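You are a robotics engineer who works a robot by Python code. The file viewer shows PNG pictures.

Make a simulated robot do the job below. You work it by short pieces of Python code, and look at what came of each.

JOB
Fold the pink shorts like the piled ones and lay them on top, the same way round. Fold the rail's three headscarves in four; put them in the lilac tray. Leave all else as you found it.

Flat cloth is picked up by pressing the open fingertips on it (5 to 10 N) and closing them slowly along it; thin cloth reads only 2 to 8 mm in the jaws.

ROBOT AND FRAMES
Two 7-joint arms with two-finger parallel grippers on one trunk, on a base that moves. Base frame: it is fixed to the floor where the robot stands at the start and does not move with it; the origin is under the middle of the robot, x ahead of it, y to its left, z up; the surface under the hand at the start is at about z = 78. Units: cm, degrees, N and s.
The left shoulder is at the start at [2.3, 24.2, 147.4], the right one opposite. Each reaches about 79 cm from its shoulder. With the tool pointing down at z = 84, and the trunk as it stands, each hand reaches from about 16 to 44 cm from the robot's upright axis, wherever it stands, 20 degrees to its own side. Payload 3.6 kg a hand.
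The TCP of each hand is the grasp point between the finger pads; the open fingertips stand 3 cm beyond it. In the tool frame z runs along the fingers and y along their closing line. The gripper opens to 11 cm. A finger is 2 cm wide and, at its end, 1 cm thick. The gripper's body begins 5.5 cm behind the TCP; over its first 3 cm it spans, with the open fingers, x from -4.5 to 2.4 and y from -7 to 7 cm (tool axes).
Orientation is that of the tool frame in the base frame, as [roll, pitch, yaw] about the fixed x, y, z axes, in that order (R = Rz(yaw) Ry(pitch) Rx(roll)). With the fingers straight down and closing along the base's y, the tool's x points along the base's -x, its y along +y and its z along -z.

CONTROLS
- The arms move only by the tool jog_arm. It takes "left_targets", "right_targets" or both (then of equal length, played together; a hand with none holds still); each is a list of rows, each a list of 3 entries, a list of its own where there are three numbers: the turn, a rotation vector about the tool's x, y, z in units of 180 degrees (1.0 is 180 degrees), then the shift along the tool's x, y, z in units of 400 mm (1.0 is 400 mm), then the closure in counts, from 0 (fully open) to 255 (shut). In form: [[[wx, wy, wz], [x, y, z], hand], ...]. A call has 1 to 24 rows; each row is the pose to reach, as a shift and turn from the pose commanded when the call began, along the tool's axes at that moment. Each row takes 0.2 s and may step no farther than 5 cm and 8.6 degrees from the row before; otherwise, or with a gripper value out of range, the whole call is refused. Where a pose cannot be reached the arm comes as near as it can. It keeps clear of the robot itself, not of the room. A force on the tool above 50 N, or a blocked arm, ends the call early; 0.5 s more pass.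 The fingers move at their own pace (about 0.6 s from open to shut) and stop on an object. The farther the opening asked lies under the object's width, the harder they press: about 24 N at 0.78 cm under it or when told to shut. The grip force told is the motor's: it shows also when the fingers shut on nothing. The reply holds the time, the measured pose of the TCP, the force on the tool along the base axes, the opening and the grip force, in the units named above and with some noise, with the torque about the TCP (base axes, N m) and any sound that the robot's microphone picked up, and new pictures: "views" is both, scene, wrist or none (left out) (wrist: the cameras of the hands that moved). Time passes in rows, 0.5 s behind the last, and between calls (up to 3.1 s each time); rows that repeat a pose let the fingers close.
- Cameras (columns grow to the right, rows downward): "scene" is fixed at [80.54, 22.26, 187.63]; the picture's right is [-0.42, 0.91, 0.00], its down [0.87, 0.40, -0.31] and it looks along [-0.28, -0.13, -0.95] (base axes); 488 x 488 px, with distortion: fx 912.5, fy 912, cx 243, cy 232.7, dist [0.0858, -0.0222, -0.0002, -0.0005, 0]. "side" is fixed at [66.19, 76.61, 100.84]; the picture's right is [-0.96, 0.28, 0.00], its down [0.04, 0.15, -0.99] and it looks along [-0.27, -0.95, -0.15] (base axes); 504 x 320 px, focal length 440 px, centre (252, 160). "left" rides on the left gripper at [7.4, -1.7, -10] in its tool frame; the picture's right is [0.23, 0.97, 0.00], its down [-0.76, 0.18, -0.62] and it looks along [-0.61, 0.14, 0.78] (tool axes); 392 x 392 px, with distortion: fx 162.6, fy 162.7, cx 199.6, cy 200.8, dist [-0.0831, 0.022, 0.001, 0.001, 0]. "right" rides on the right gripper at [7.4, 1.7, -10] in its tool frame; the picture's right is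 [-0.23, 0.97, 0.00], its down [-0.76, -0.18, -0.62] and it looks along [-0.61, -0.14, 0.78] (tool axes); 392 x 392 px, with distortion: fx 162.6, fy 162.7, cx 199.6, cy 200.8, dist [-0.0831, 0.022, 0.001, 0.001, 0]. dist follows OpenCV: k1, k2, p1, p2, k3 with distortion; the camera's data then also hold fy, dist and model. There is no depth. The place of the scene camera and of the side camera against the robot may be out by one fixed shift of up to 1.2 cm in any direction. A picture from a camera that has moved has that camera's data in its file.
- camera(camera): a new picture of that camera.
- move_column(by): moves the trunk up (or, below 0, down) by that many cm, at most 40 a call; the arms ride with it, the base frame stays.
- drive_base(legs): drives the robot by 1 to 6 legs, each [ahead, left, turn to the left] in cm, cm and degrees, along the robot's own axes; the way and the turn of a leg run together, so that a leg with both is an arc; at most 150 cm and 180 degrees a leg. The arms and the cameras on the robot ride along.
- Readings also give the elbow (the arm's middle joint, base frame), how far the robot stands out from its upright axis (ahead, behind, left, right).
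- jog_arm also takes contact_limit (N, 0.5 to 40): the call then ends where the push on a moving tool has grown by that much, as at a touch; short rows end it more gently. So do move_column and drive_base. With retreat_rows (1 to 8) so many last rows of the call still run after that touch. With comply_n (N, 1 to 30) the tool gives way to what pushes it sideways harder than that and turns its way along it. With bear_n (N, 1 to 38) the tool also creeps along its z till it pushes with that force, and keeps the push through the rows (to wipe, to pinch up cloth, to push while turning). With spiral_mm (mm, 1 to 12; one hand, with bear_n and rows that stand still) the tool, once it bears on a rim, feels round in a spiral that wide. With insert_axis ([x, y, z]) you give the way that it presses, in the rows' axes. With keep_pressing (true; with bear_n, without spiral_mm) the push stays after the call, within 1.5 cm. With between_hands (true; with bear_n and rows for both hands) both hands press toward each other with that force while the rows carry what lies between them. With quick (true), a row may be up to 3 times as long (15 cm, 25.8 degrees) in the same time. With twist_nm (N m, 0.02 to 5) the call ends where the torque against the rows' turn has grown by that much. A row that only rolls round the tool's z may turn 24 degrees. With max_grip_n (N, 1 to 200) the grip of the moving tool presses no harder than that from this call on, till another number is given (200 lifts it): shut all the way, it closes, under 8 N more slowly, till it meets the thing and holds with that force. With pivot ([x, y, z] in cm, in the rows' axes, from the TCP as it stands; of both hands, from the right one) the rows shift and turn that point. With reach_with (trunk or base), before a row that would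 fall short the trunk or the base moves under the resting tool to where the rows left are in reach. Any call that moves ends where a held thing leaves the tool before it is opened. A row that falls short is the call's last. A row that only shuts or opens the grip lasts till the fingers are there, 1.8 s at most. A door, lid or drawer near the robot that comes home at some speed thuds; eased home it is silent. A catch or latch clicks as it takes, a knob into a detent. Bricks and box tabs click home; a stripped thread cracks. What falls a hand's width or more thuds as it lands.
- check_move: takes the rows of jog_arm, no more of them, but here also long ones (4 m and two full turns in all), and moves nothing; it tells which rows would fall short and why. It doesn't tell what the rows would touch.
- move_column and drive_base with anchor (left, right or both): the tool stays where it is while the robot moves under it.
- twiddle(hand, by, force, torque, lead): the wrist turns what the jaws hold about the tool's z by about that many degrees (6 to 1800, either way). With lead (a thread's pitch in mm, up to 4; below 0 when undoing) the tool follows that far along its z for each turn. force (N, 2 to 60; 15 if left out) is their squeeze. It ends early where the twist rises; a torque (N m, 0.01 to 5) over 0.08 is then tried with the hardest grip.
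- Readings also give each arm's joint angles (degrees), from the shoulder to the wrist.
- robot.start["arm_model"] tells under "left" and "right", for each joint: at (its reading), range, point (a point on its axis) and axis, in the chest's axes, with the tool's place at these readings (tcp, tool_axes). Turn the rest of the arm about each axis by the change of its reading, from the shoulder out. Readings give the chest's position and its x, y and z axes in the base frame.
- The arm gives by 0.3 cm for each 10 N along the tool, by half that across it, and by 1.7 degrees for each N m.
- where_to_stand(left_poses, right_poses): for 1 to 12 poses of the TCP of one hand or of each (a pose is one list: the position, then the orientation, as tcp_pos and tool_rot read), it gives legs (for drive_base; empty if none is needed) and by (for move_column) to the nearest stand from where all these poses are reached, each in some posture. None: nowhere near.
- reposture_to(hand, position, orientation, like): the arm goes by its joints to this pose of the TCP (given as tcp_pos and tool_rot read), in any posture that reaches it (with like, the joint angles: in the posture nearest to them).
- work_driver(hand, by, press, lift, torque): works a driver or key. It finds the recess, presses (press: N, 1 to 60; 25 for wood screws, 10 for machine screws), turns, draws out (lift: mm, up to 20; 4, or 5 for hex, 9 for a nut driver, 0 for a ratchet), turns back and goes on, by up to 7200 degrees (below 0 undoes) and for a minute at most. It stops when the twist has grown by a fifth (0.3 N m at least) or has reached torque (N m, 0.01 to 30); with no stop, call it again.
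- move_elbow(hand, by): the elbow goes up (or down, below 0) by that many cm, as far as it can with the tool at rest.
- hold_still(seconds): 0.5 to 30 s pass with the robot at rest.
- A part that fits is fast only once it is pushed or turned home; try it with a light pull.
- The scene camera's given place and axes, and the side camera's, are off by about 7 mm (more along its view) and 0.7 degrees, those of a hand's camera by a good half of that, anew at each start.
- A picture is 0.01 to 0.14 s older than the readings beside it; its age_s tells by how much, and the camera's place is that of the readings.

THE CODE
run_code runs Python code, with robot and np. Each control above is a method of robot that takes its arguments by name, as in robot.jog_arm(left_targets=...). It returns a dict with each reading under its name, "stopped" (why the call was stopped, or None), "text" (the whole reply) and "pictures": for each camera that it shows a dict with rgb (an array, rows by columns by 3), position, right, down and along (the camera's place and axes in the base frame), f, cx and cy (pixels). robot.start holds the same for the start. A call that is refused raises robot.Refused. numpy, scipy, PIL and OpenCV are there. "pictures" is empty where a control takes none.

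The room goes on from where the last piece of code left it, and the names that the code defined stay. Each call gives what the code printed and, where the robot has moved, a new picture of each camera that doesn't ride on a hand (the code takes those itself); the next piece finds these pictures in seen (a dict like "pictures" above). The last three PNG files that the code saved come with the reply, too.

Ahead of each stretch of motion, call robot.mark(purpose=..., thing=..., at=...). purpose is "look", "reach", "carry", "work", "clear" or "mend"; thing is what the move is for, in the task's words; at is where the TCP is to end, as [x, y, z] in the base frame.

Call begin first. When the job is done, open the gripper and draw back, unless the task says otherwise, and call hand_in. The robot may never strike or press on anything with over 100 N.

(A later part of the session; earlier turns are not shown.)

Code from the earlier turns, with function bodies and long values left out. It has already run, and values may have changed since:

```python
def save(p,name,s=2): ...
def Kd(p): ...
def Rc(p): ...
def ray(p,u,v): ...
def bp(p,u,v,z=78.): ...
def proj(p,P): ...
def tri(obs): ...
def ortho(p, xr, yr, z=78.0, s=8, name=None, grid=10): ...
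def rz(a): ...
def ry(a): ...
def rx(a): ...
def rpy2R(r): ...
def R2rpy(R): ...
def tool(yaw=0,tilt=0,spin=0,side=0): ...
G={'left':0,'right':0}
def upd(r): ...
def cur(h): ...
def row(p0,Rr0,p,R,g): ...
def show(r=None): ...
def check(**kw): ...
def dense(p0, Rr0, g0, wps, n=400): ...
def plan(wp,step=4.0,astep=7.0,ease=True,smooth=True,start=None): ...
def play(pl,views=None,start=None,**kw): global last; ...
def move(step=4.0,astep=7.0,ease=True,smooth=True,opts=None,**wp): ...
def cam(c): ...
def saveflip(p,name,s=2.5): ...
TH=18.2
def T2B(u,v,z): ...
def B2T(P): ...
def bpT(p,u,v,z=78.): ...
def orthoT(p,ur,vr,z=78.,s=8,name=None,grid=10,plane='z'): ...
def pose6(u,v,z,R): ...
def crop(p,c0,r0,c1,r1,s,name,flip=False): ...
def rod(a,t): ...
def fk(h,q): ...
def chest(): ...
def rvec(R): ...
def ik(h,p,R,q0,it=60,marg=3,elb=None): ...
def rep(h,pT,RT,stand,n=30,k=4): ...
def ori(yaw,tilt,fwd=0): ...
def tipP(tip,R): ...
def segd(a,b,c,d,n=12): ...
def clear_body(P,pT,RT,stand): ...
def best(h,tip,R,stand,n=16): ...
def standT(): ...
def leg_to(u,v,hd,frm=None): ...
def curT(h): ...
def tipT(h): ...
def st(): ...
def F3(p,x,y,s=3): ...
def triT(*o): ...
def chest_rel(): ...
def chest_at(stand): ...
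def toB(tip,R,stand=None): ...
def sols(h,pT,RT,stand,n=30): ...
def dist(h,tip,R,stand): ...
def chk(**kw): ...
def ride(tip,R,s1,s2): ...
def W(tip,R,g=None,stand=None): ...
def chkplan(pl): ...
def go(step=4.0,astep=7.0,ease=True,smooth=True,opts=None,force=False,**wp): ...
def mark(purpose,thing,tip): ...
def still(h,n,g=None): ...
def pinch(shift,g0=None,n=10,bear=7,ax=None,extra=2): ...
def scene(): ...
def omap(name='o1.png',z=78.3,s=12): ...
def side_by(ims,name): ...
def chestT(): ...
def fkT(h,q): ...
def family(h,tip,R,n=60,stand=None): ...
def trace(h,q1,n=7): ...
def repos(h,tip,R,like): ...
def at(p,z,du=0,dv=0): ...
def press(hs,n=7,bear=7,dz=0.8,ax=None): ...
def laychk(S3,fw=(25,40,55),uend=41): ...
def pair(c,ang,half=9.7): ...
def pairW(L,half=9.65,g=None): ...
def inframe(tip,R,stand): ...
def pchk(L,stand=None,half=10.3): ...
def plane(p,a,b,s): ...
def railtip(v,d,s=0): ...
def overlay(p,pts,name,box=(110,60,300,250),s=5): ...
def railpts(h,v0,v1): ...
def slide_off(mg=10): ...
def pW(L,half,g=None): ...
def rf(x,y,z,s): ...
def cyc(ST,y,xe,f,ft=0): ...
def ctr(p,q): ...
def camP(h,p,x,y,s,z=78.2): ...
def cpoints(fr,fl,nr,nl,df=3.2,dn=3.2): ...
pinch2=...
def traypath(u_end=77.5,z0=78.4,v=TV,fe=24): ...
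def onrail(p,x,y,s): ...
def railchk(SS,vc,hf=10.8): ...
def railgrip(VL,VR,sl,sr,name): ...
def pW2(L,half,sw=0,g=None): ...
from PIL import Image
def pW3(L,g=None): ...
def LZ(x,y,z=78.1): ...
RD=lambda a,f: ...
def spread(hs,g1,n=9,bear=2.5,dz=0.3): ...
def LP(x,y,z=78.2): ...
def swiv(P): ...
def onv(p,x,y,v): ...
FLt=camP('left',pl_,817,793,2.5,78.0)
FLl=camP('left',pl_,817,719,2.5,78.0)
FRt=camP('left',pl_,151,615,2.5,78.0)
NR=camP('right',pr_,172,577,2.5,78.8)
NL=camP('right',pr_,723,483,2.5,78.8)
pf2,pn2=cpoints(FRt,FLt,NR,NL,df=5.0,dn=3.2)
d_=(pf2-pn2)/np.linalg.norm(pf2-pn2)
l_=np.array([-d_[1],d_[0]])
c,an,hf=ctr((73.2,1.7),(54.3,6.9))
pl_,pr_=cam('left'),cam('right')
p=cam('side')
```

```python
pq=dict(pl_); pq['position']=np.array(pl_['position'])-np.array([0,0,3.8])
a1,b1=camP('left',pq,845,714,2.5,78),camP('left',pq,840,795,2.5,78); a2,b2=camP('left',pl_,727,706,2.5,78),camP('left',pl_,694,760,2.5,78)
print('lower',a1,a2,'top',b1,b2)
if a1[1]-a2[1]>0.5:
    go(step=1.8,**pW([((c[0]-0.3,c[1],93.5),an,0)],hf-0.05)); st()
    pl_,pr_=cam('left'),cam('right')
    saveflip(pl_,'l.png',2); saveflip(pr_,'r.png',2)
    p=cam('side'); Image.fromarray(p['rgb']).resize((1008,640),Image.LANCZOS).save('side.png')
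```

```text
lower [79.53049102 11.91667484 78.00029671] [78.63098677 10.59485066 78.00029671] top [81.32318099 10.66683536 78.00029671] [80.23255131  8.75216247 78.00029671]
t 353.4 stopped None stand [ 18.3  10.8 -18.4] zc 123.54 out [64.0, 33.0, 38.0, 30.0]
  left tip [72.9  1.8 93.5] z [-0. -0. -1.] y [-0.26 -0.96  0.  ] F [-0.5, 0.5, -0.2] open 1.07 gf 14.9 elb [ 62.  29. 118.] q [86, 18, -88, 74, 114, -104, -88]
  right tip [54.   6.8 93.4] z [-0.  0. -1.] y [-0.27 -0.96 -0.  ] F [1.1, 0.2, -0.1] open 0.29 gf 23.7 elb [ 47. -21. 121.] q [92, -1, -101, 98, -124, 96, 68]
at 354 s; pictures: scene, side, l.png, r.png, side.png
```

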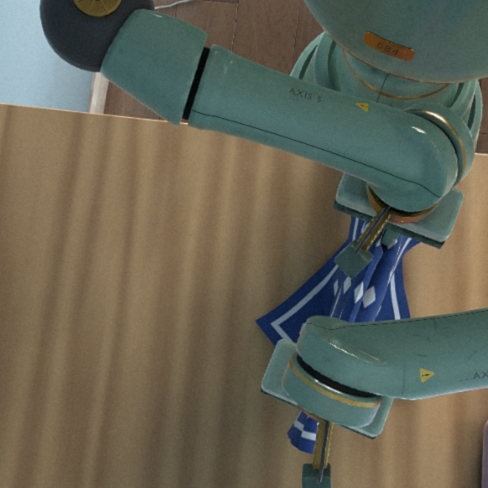

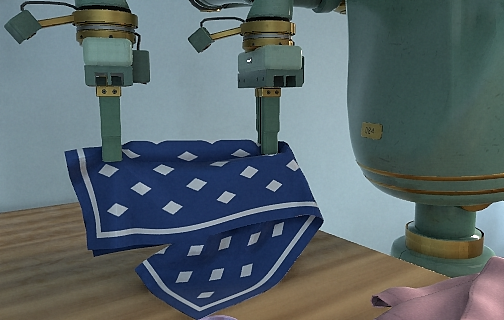

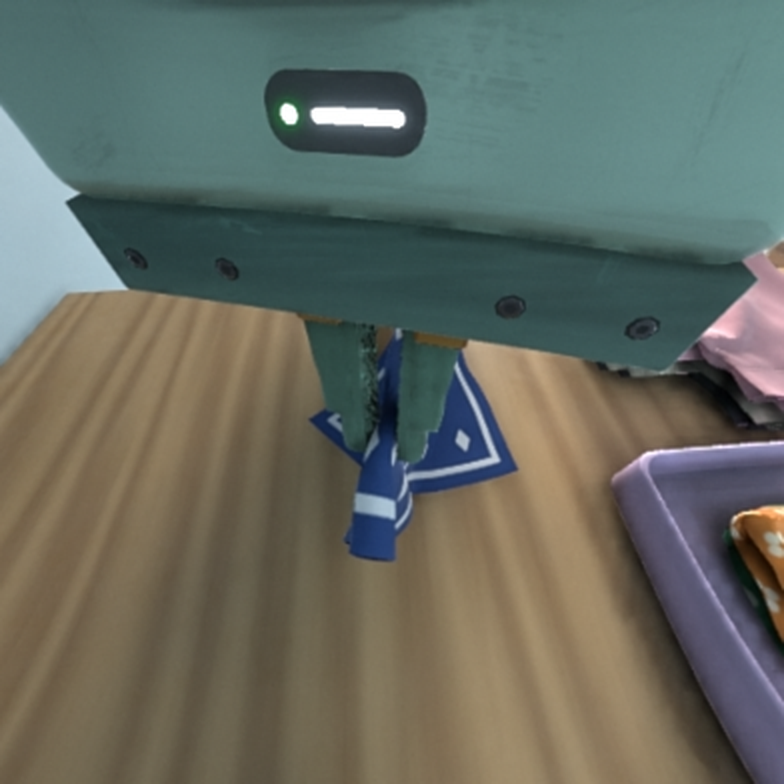

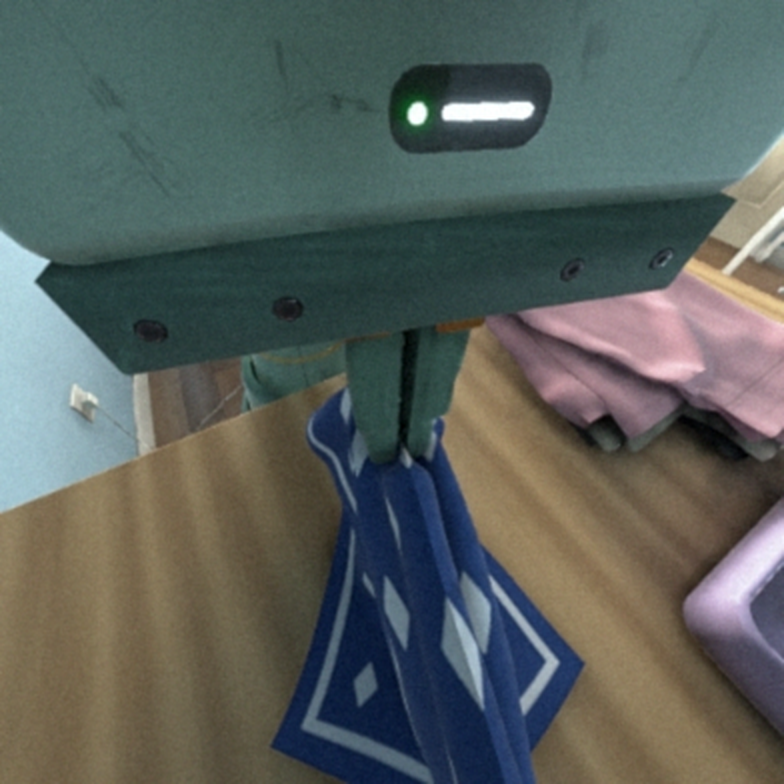

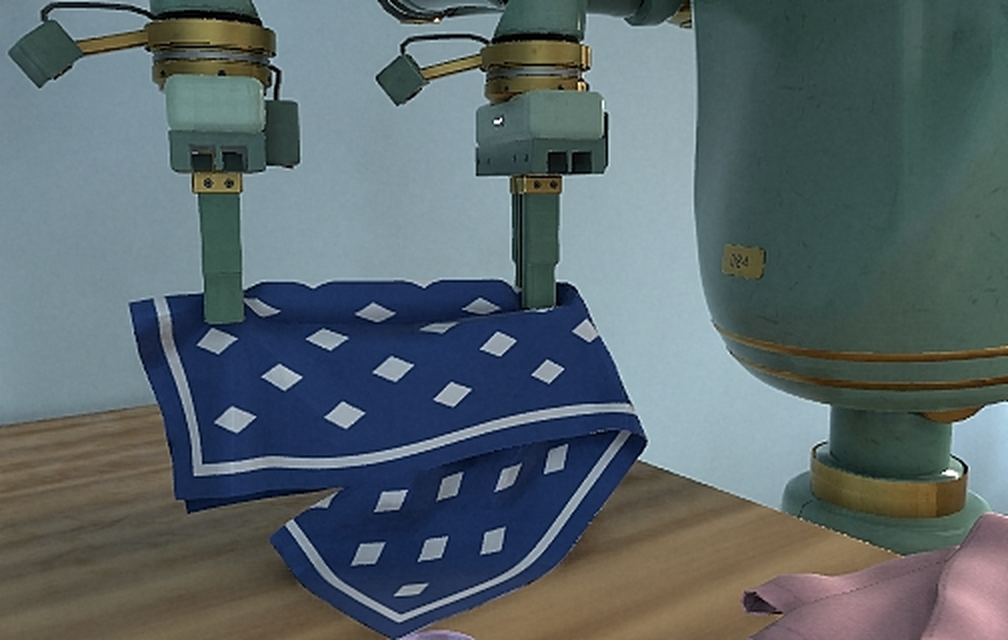

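```python
print('FL',camP('left',pl_,517,468,2,78),camP('right',pr_,585,663,2,78),'FR',camP('left',pl_,310,420,2,78),camP('right',pr_,272,746,2,78))
av=rz(an+90)@np.array([1.,0,0]); lv=rz(an+90)@np.array([0,1.,0]); C0=np.array([c[0],c[1],0])
def onmid(p,x,y,off=0):
    r_=rz(-TH)@ray(p,x,y); o=B2T(p['position']); t=((C0-o)@lv+off)/(r_@lv); q=o+t*r_; return q.round(1)
for n_,(x,y) in dict(apex=(272,540),ridge=(345,485),crease_top=(570,285),lefttip=(225,322),righttip=(540,308),hemtop=(130,302)).items(): print(n_,onmid(p,x/2,y/2))
a=np.mean([cam('side')['rgb'].astype(float) for i in range(4)],0).astype(np.uint8)
Image.fromarray(np.ascontiguousarray(a)).crop((55,125,335,320)).resize((1260,878),Image.LANCZOS).save('side.png')
a=np.mean([cam('left')['rgb'].astype(float) for i in range(4)],0).astype(np.uint8)[::-1,::-1]
Image.fromarray(np.ascontiguousarray(a)).crop((140,160,270,290)).resize((910,910),Image.LANCZOS).save('l.png')
p2=omap()
```

```text
FL [68.40652001 14.25095786 78.00047124] [68.75593685 13.93542628 77.99834194] FR [62.29961925 -5.62746589 78.00047124] [62.18318474 -6.0626637  77.99834194]
apex [69.9  2.6 79.6]
ridge [65.6  3.8 82.6]
crease_top [51.3  7.7 94.4]
lefttip [71.9  2.  93. ]
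righttip [53.3  7.2 93. ]
hemtop [76.7  0.7 94.4]
at 354 s; pictures: side.png, l.png, o1.png
```

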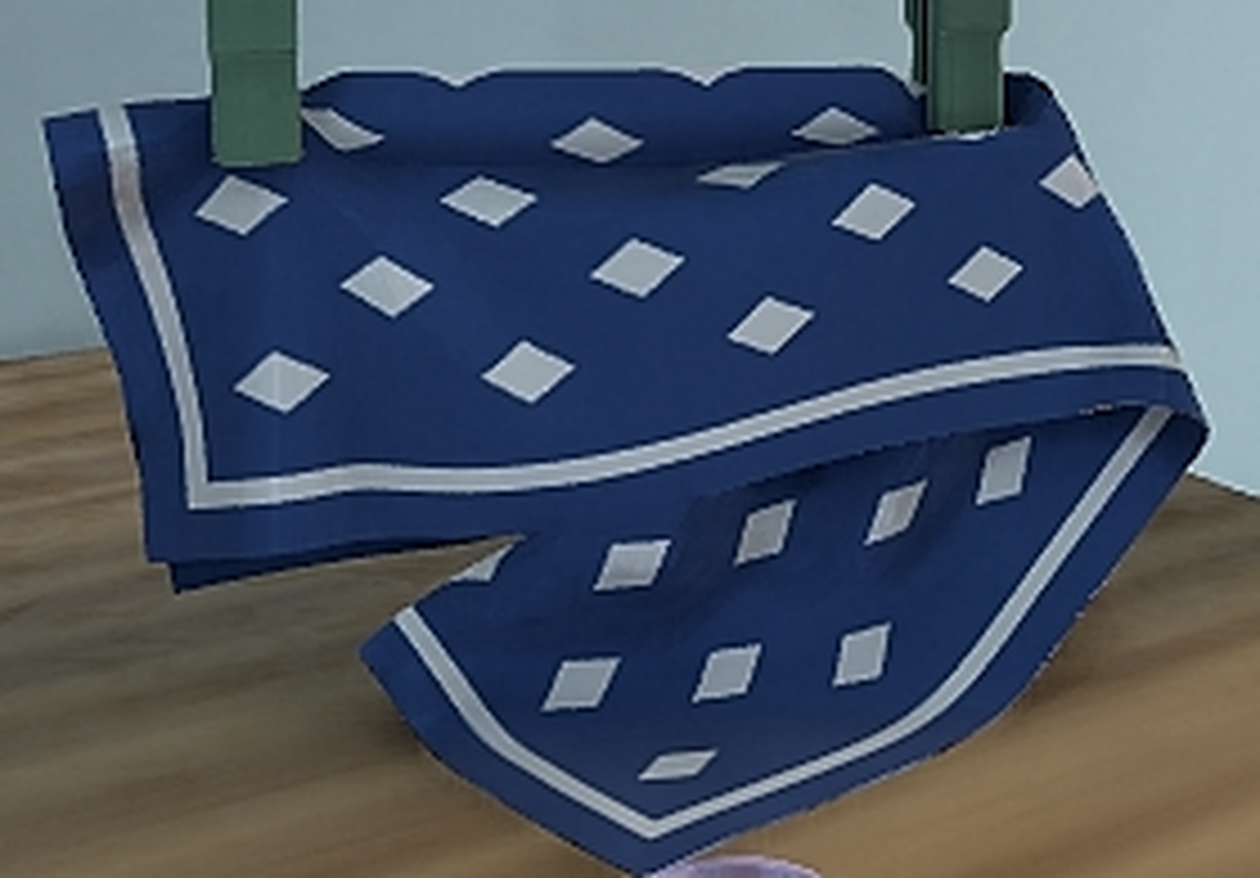

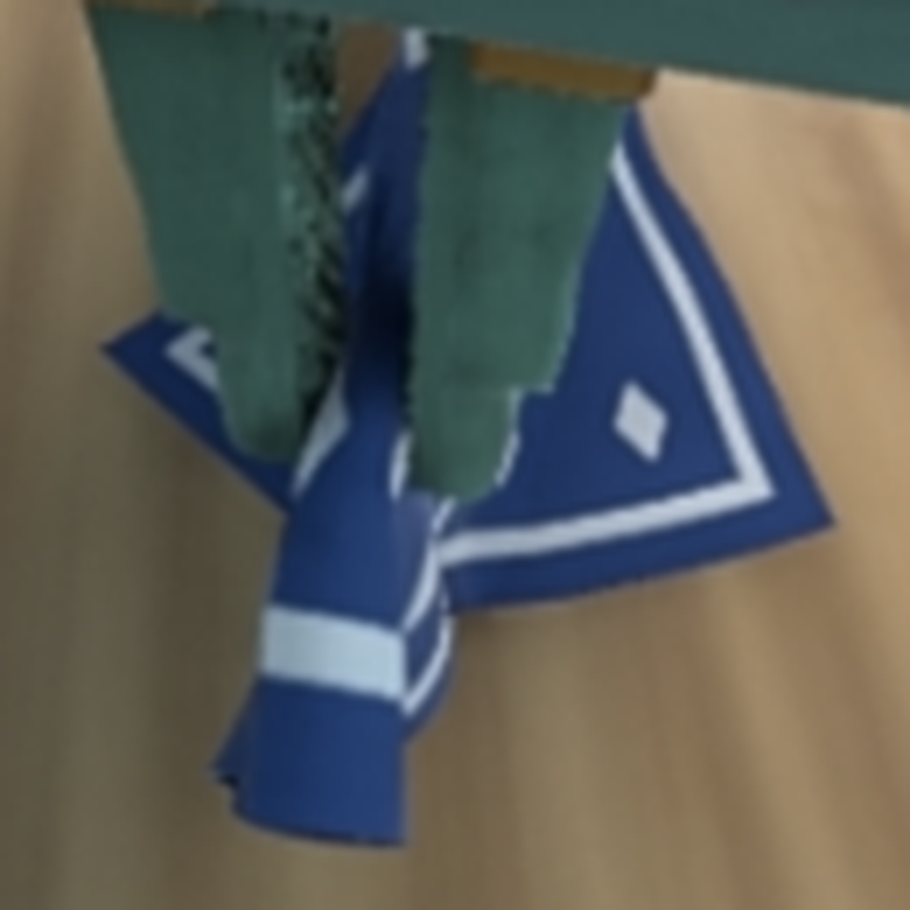

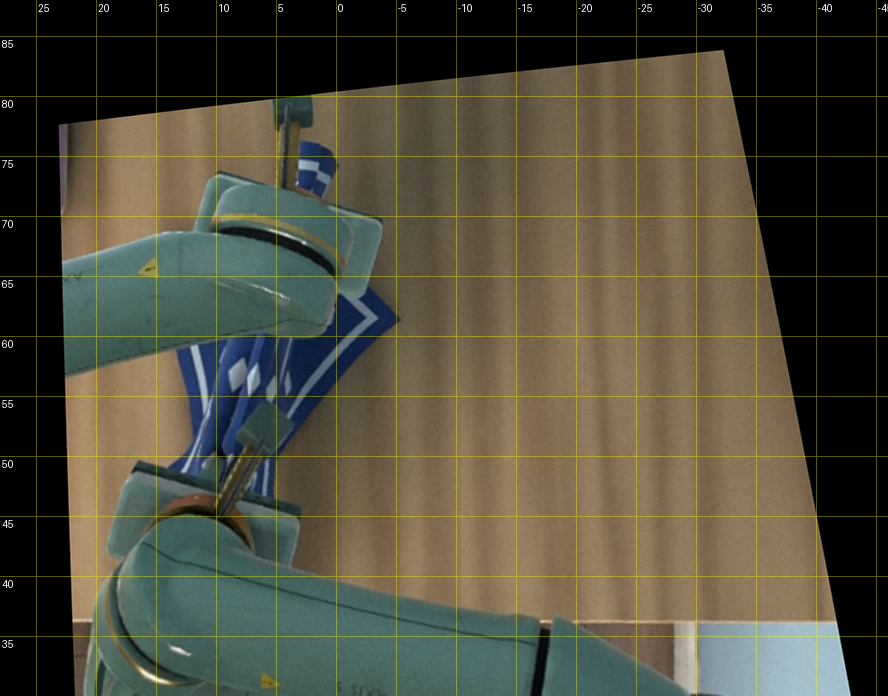

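```python
mark('mend','blue headscarf',(60.5,5.2,82))
cc=np.array([c[0]-0.3,c[1],0])
def PT(back,zl,zr,half=None,g=None,lat=0,ang=None):
    half=hf-0.05 if half is None else half
    hh=np.sqrt(max(half**2-((zl-zr)/2)**2,0)); m=cc-back*av+lat*lv; a_=an if ang is None else ang
    return W(m+hh*av+np.array([0,0,zl]),RD(a_,0),g),W(m-hh*av+np.array([0,0,zr]),RD(a_,0),g)
def PP(L,**k):
    w=[PT(*x,**k) for x in L]; return dict(left=[x[0] for x in w],right=[x[1] for x in w])
print(chkplan(plan(PP([(1.5,90.5,91.5),(3,87.5,89),(5,84,85),(6,81,80)]),2,7,True,True)))
go(step=1.2,**PP([(1.5,90.5,91.5),(2.8,87.5,89)])); st()
pl_,pr_=cam('left'),cam('right')
saveflip(pl_,'l.png',2.5); saveflip(pr_,'r.png',2)
p=cam('side'); Image.fromarray(p['rgb']).resize((1008,640),Image.LANCZOS).save('side.png')
```

```text
every row is in reach
t 356.2 stopped None stand [ 18.3  10.8 -18.4] zc 123.53 out [62.0, 33.0, 38.0, 30.0]
  left tip [70.1  2.4 87.5] z [-0. -0. -1.] y [-0.26 -0.96  0.  ] F [-0.3, 0.4, 0.2] open 1.05 gf 14.2 elb [ 62.  30. 114.] q [79, 20, -90, 79, 105, -98, -87]
  right tip [51.3  7.7 89. ] z [-0.   -0.01 -1.  ] y [-0.27 -0.96  0.01] F [0.9, 0.1, 0.2] open 0.29 gf 24.2 elb [ 47. -20. 118.] q [87, -3, -105, 100, -129, 93, 74]
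at 357 s; pictures: scene, side, l.png, r.png, side.png
```

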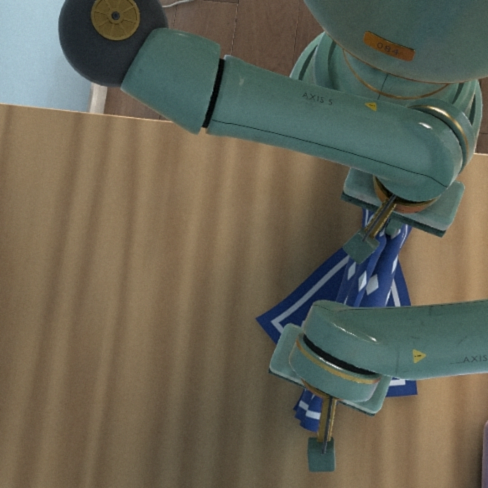

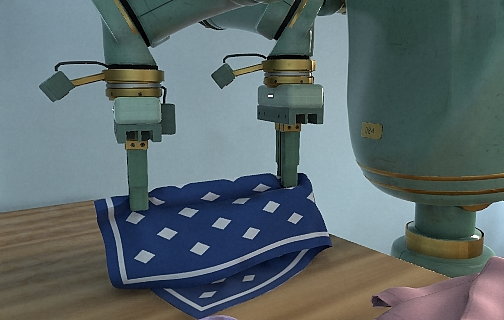

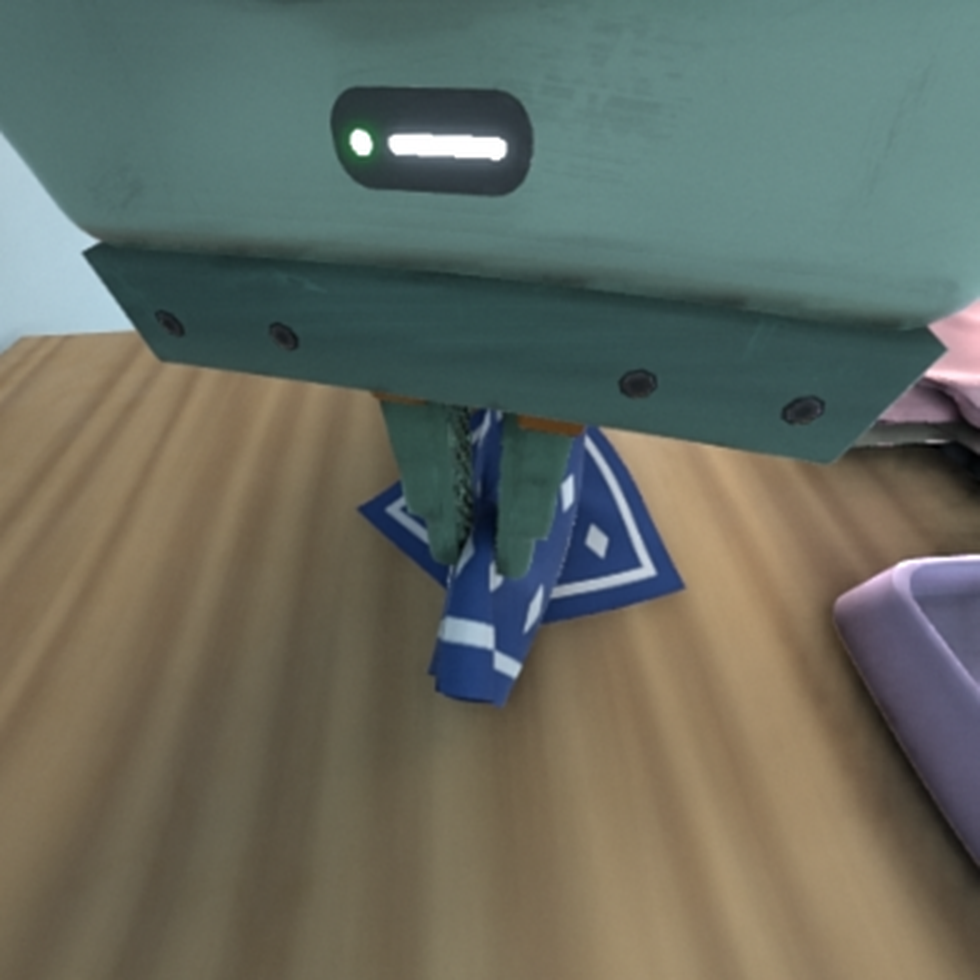

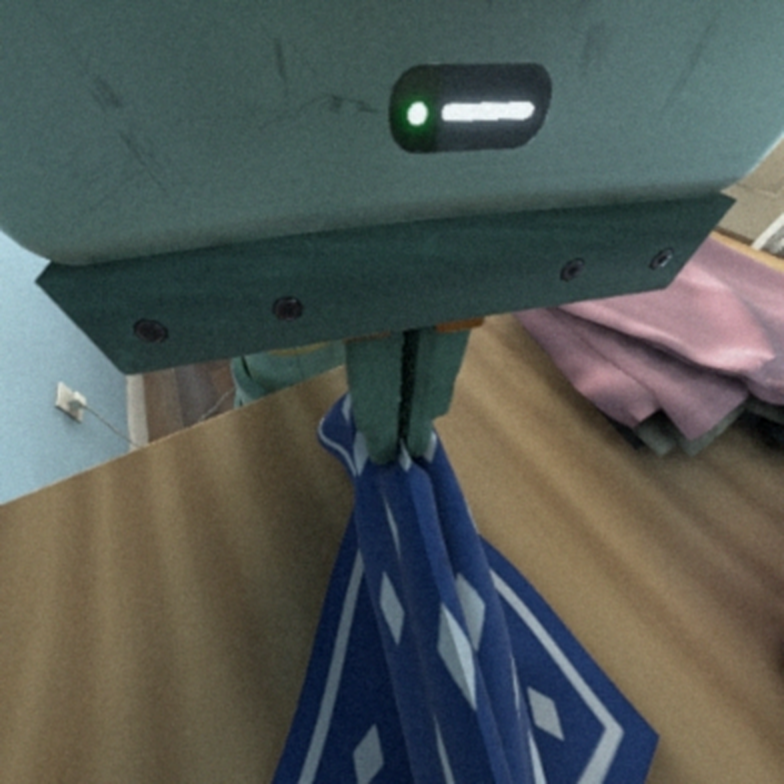

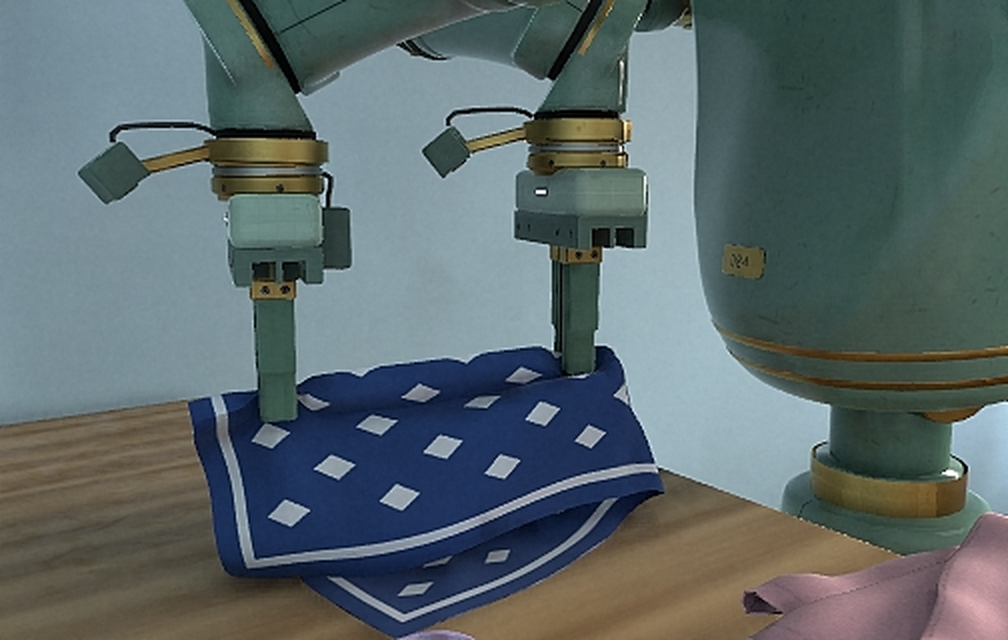

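```python
rt=np.array([48.8,8.4,0])
def arc(zr,zl,back): 
    r0=rt+back*av; return W(r0+np.sqrt(19.4**2-(zl-zr)**2)*av+np.array([0,0,zl]),RD(an,0)),W(r0+np.array([0,0,zr]),RD(an,0))
w=[arc(87,90,1.8),arc(82.5,90.5,0.5),arc(78.6,90.3,0)]
go(step=1.6,opts=dict(contact_limit=8),left=[x[0] for x in w],right=[x[1] for x in w]); st()
pl_,pr_=cam('left'),cam('right')
saveflip(pl_,'l.png',2.5); saveflip(pr_,'r.png',2)
p=cam('side'); Image.fromarray(p['rgb']).resize((1008,640),Image.LANCZOS).save('side.png')
```

```text
STOPPED stopped in row 9 (right hand): the force on the tool changed by as much as was asked; the commanded pose now lies on the row's line, as far along as the tool got
t 361.8 stopped stopped in row 9 (right hand): the force on the tool changed by as much as was asked; the commanded pose now lies on the row's line, as far along as the tool got stand [ 18.3  10.8 -18.4] zc 123.53 out [55.0, 33.0, 41.0, 30.0]
  left tip [63.9  4.2 90.2] z [-0.    0.01 -1.  ] y [-0.26 -0.96 -0.01] F [-2.6, 0.0, -2.8] open 1.07 gf 15.4 elb [ 62.  33. 116.] q [82, 25, -92, 98, 108, -101, -72]
  right tip [49.   8.5 79.6] z [ 0.  0. -1.] y [-0.27 -0.96 -0.01] F [2.5, 0.6, 4.5] open 0.29 gf 23.7 elb [ 45. -19. 112.] q [76, -4, -112, 94, -138, 85, 78]
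at 362 s; pictures: scene, side, l.png, r.png, side.png
```

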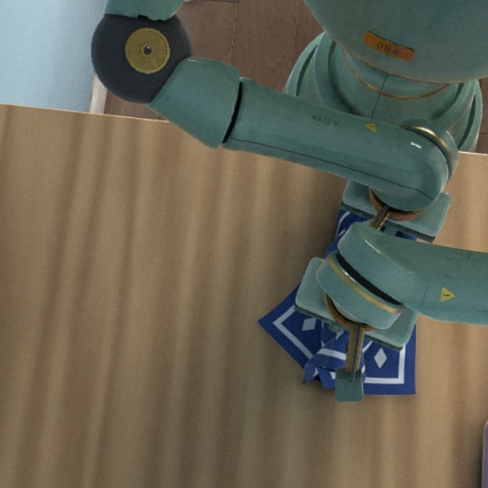

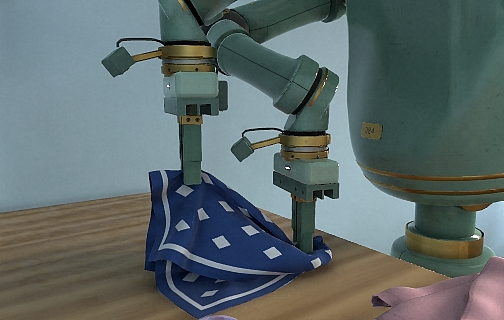

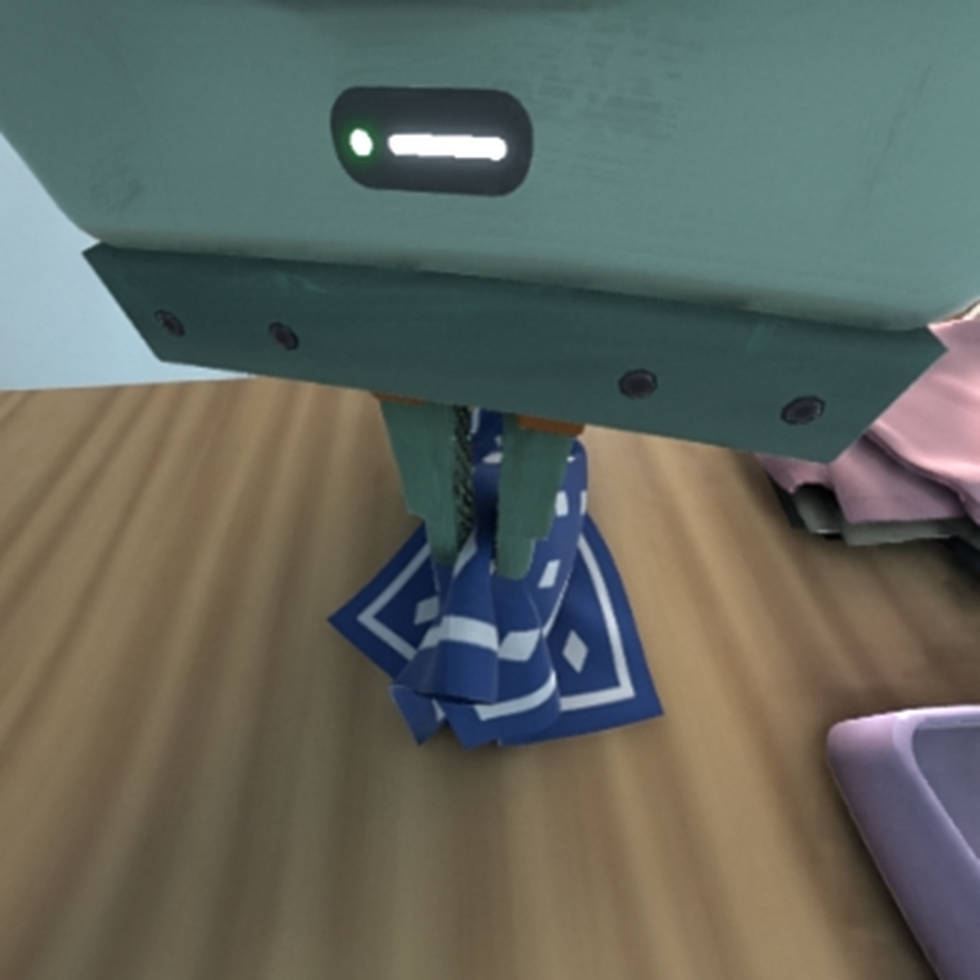

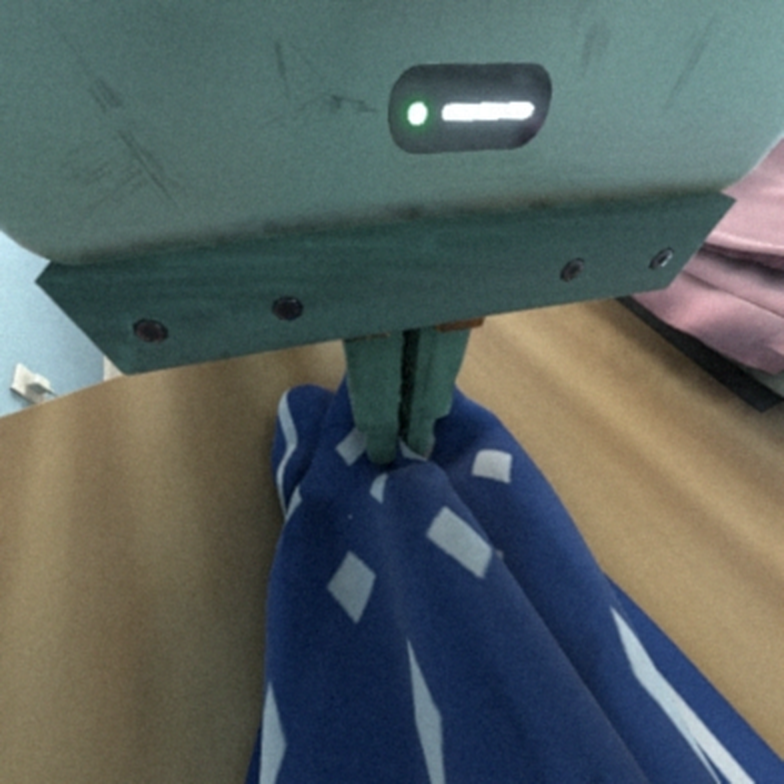

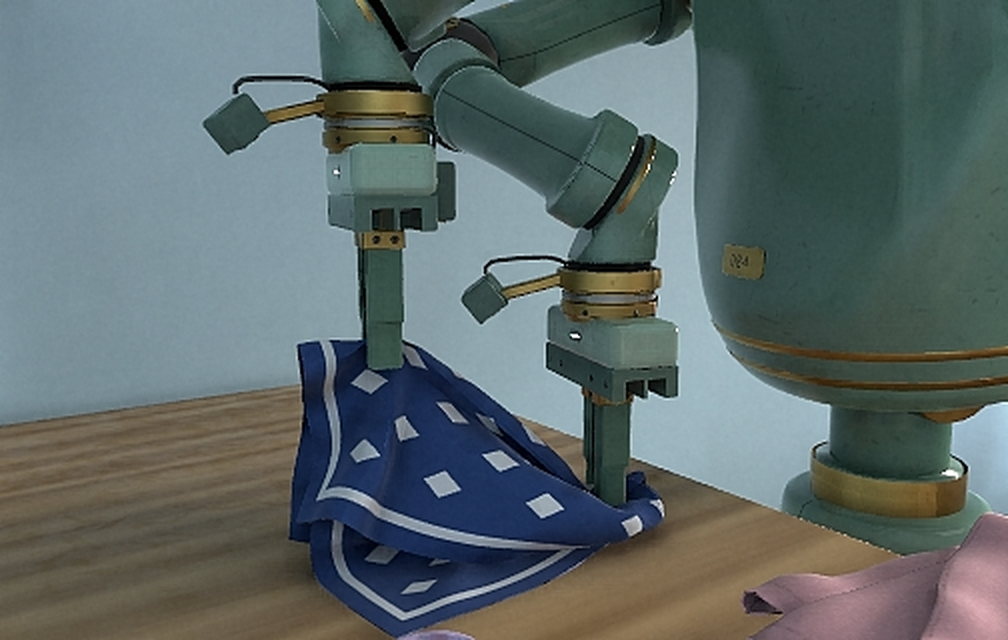

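```python
mark('mend','blue headscarf',(52,12,85))
tl,tr=tipT('left'),tipT('right')
Rw_=[W(tr+np.array([0,0,0.4]),RD(an,0),190),W((49,6,85),RD(-100,0),170),W((52,-7,88),RD(-75,0),140),W((57,-14,88),RD(-50,0),128),W((58,-15,88),RD(-45,0),128)]
Lw=[W(tl+np.array([-0.3,0,-0.2]),RD(an,0)),W(tl+np.array([-0.4,0.3,0]),RD(an,0)),W(tl+np.array([-1,1.5,1]),RD(-100,0)),W((57,10,91.5),RD(-75,0)),W((52,13,86),RD(-55,0))]
t=chkplan(plan(dict(left=Lw,right=Rw_),3,7,True,True)); print(t)
go(step=0.6,left=Lw[:1],right=Rw_[:1])
go(step=3,left=Lw[1:],right=Rw_[1:]); st()
p2=omap()
p=cam('side'); Image.fromarray(p['rgb']).resize((1008,640),Image.LANCZOS).save('side.png')
pl_,pr_=cam('left'),cam('right')
saveflip(pl_,'l.png',2.5)
```

```text
every row is in reach
t 366.5 stopped None stand [ 18.3  10.8 -18.4] zc 123.53 out [53.0, 33.0, 48.0, 43.0]
  left tip [51.9 13.  85.9] z [ 0. -0. -1.] y [ 0.58 -0.82  0.  ] F [0.3, 0.2, 0.4] open 1.05 gf 14.6 elb [ 61.  40. 115.] q [79, 38, -105, 128, 91, -94, -3]
  right tip [ 58.  -15.   88.1] z [ 0.01 -0.   -1.  ] y [ 0.71 -0.71  0.01] F [-0.1, -0.1, -0.1] open 5.4 gf 0.0 elb [ 41. -34. 123.] q [99, 26, -118, 99, -113, 74, -10]
at 366 s; pictures: scene, side, o1.png, side.png, l.png
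```

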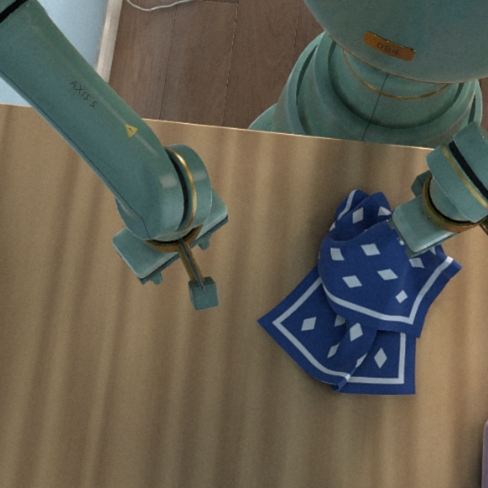

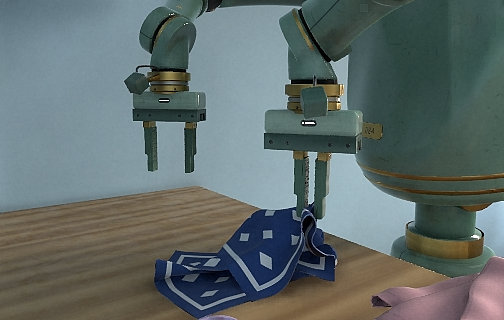

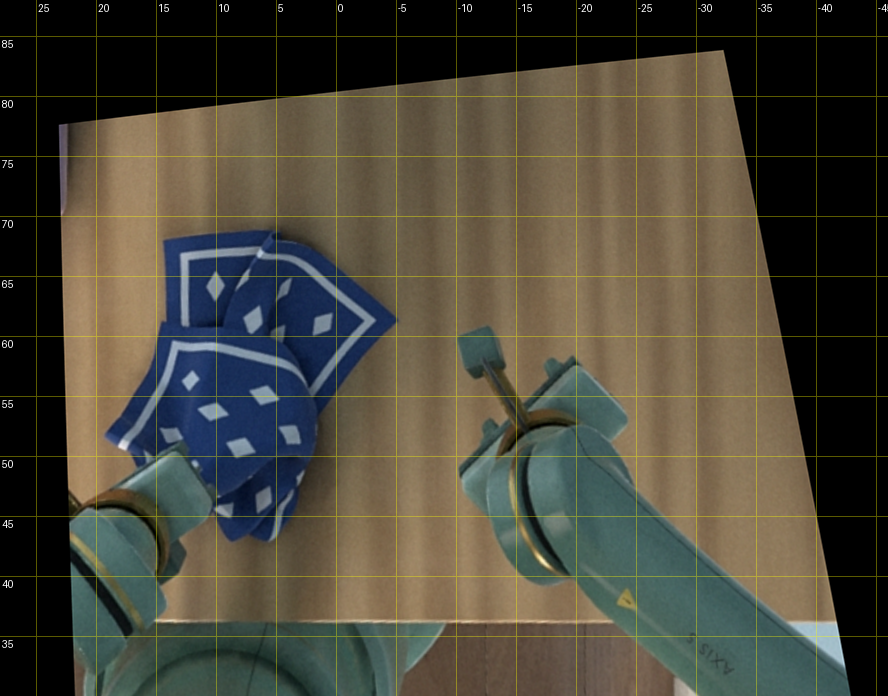

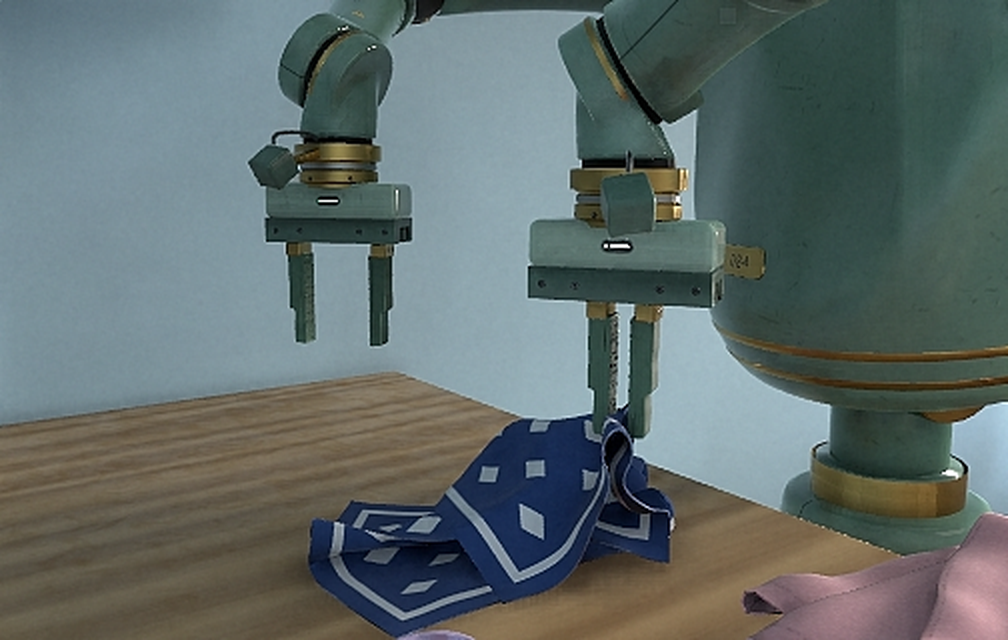

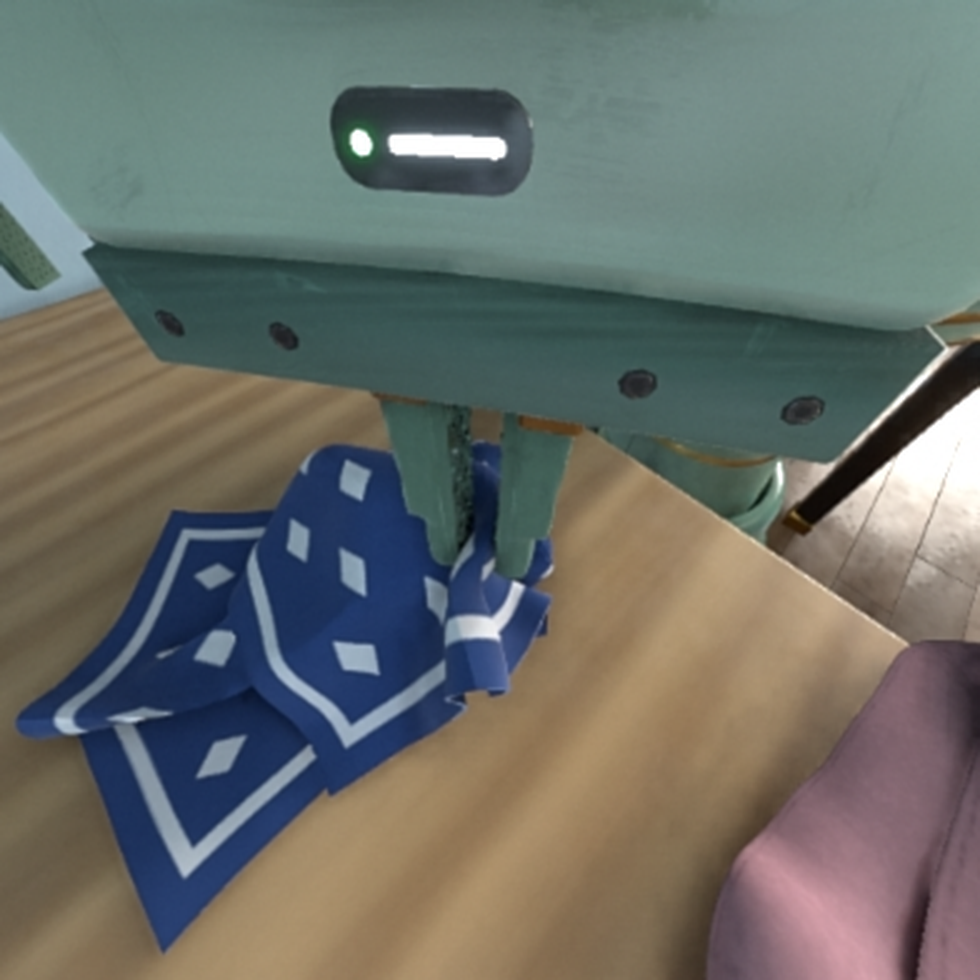

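```python
tl=tipT('left')
gR=np.array([62.3,-3.3,0]); aR=-38.5; gL=np.array([67.1,11.75,0]); aL=5
Z=lambda p_,z: np.array([p_[0],p_[1],z])
go(step=1.0,left=[W(tl+np.array([-0.3,0.3,-1.5]),RD(-55,0)),W(tl+np.array([-0.4,0.4,-1.7]),RD(-55,0),170)])
mark('mend','blue headscarf',Z(gR,78))
go(step=3,left=[W((52.5,14.5,88.5),RD(-50,0),160),W((60,20,90),RD(-20,0),135),W((66,21,88),RD(0,0),128)],right=[W((58.5,-14,88),RD(-45,0)),W((61.5,-6,86),RD(-40,0)),W(Z(gR,82),RD(aR,0))]); st()
pr_=cam('right'); saveflip(pr_,'r.png',2.5)
p2=omap()
```

```text
t 370.2 stopped None stand [ 18.3  10.8 -18.4] zc 123.53 out [53.0, 33.0, 55.0, 31.0]
  left tip [66.1 21.  88. ] z [ 0. -0. -1.] y [1. 0. 0.] F [0.0, 0.4, 0.1] open 5.46 gf 0.1 elb [ 58.  48. 119.] q [84, 54, -101, 112, 101, -88, 15]
  right tip [62.3 -3.3 82. ] z [-0. -0. -1.] y [ 0.78 -0.62 -0.  ] F [-0.1, -0.1, 0.2] open 5.4 gf 0.0 elb [ 46. -23. 118.] q [88, 3, -117, 76, -112, 73, -15]
at 370 s; pictures: scene, side, r.png, o1.png
```

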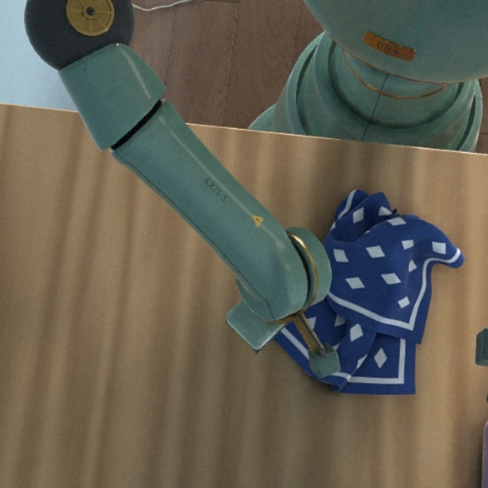

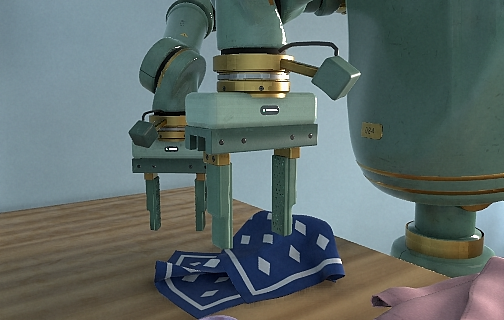

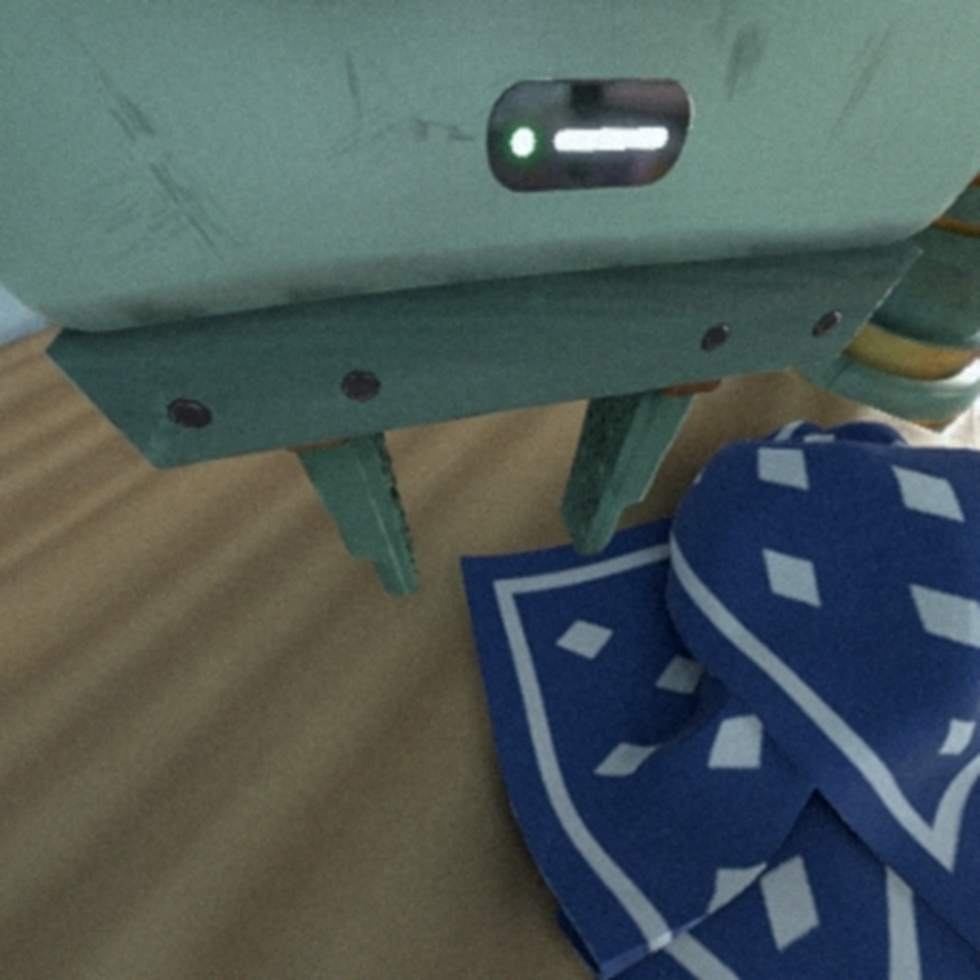

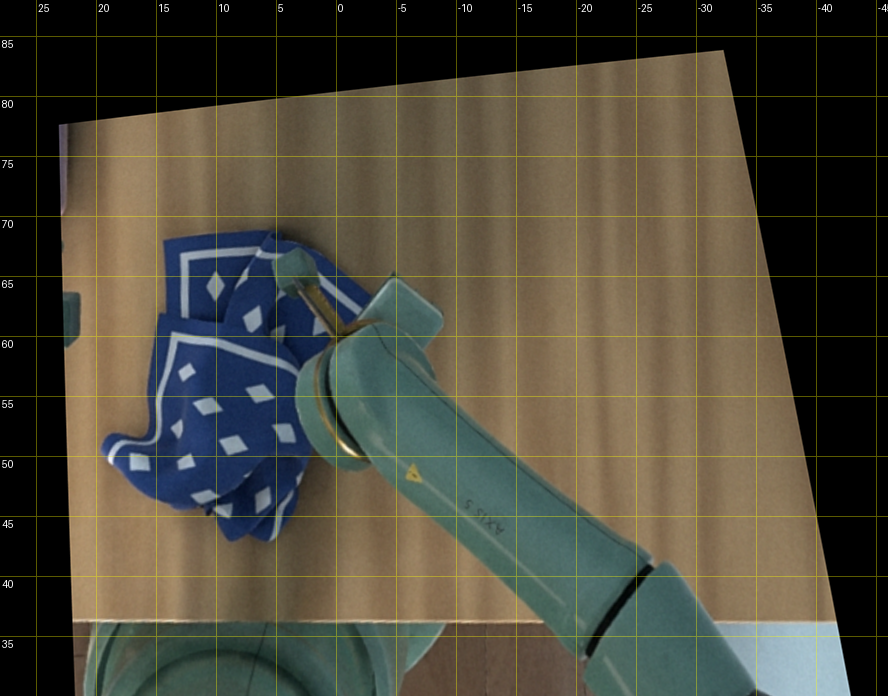

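```python
K=camP('right',pr_,461,556,2.5,78.0); Hh=camP('right',pr_,492,735,2.5,78.0); Sd=camP('right',pr_,660,521,2.5,78.0)
hd_=(Hh-K); hd_[2]=0; hd_/=np.linalg.norm(hd_); nn=np.array([hd_[1],-hd_[0],0]); aR=np.degrees(np.arctan2(nn[1],nn[0]))
gR=K+2.1*hd_-1.5*nn; print(K,Hh,Sd,aR,gR)
go(step=1.6,opts=dict(contact_limit=8),right=[W(Z(gR,78.7),RD(aR,0))]); st()
press(['right'],n=5,bear=6,dz=0.75); st()
def pinch1(h_,n=9,bear=6,mg=16):
    g=G[h_]; rows=[[[0,0,0],[0,0,0],int(round(g+(255-g)*(i+1)/n))] for i in range(n)]; G[h_]=255
    return upd(robot.jog_arm(**{h_+'_targets':rows+[rows[-1]]},bear_n=bear,max_grip_n=mg))
pinch1('right'); st()
pr_=cam('right'); saveflip(pr_,'r.png',2.5)
```

```text
[62.15809123 -5.37969877 77.9994764 ] [67.00526467  0.15568656 77.9994764 ] [54.56387906  1.15783417 77.9994764 ] -41.20767495416946 [62.41306074 -2.8116274  77.9994764 ]
t 372.0 stopped None stand [ 18.3  10.8 -18.4] zc 123.53 out [53.0, 33.0, 55.0, 31.0]
  left tip [66. 21. 88.] z [ 0. -0. -1.] y [1. 0. 0.] F [0.1, 0.3, -0.1] open 5.46 gf 0.1 elb [ 58.  48. 119.] q [85, 54, -101, 112, 101, -88, 15]
  right tip [62.4 -2.8 78.6] z [-0.  0. -1.] y [ 0.75 -0.66 -0.  ] F [-0.2, -0.1, 0.5] open 5.4 gf 0.1 elb [ 46. -22. 115.] q [83, 0, -117, 70, -113, 71, -13]
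t 373.1 stopped None stand [ 18.3  10.8 -18.4] zc 123.53 out [53.0, 33.0, 55.0, 30.0]
  left tip [66. 21. 88.] z [ 0. -0. -1.] y [1. 0. 0.] F [0.0, 0.4, 0.3] open 5.46 gf 0.1 elb [ 58.  48. 119.] q [84, 54, -101, 112, 101, -88, 15]
  right tip [62.4 -2.8 77.9] z [-0.  0. -1.] y [ 0.75 -0.66 -0.01] F [0.8, -0.6, 6.8] open 5.38 gf 0.0 elb [ 46. -21. 115.] q [82, 0, -117, 68, -113, 70, -14]
t 375.9 stopped None stand [ 18.3  10.8 -18.4] zc 123.54 out [53.0, 33.0, 55.0, 30.0]
  left tip [66. 21. 88.] z [ 0. -0. -1.] y [1. 0. 0.] F [0.1, 0.4, 0.2] open 5.46 gf 0.0 elb [ 58.  48. 119.] q [84, 54, -101, 112, 101, -88, 15]
  right tip [62.4 -2.7 77.9] z [-0. -0. -1.] y [ 0.75 -0.66 -0.  ] F [0.8, -0.2, 6.4] open 0.25 gf 24.6 elb [ 46. -21. 115.] q [82, 0, -118, 68, -113, 70, -14]
at 376 s; pictures: scene, side, r.png
```

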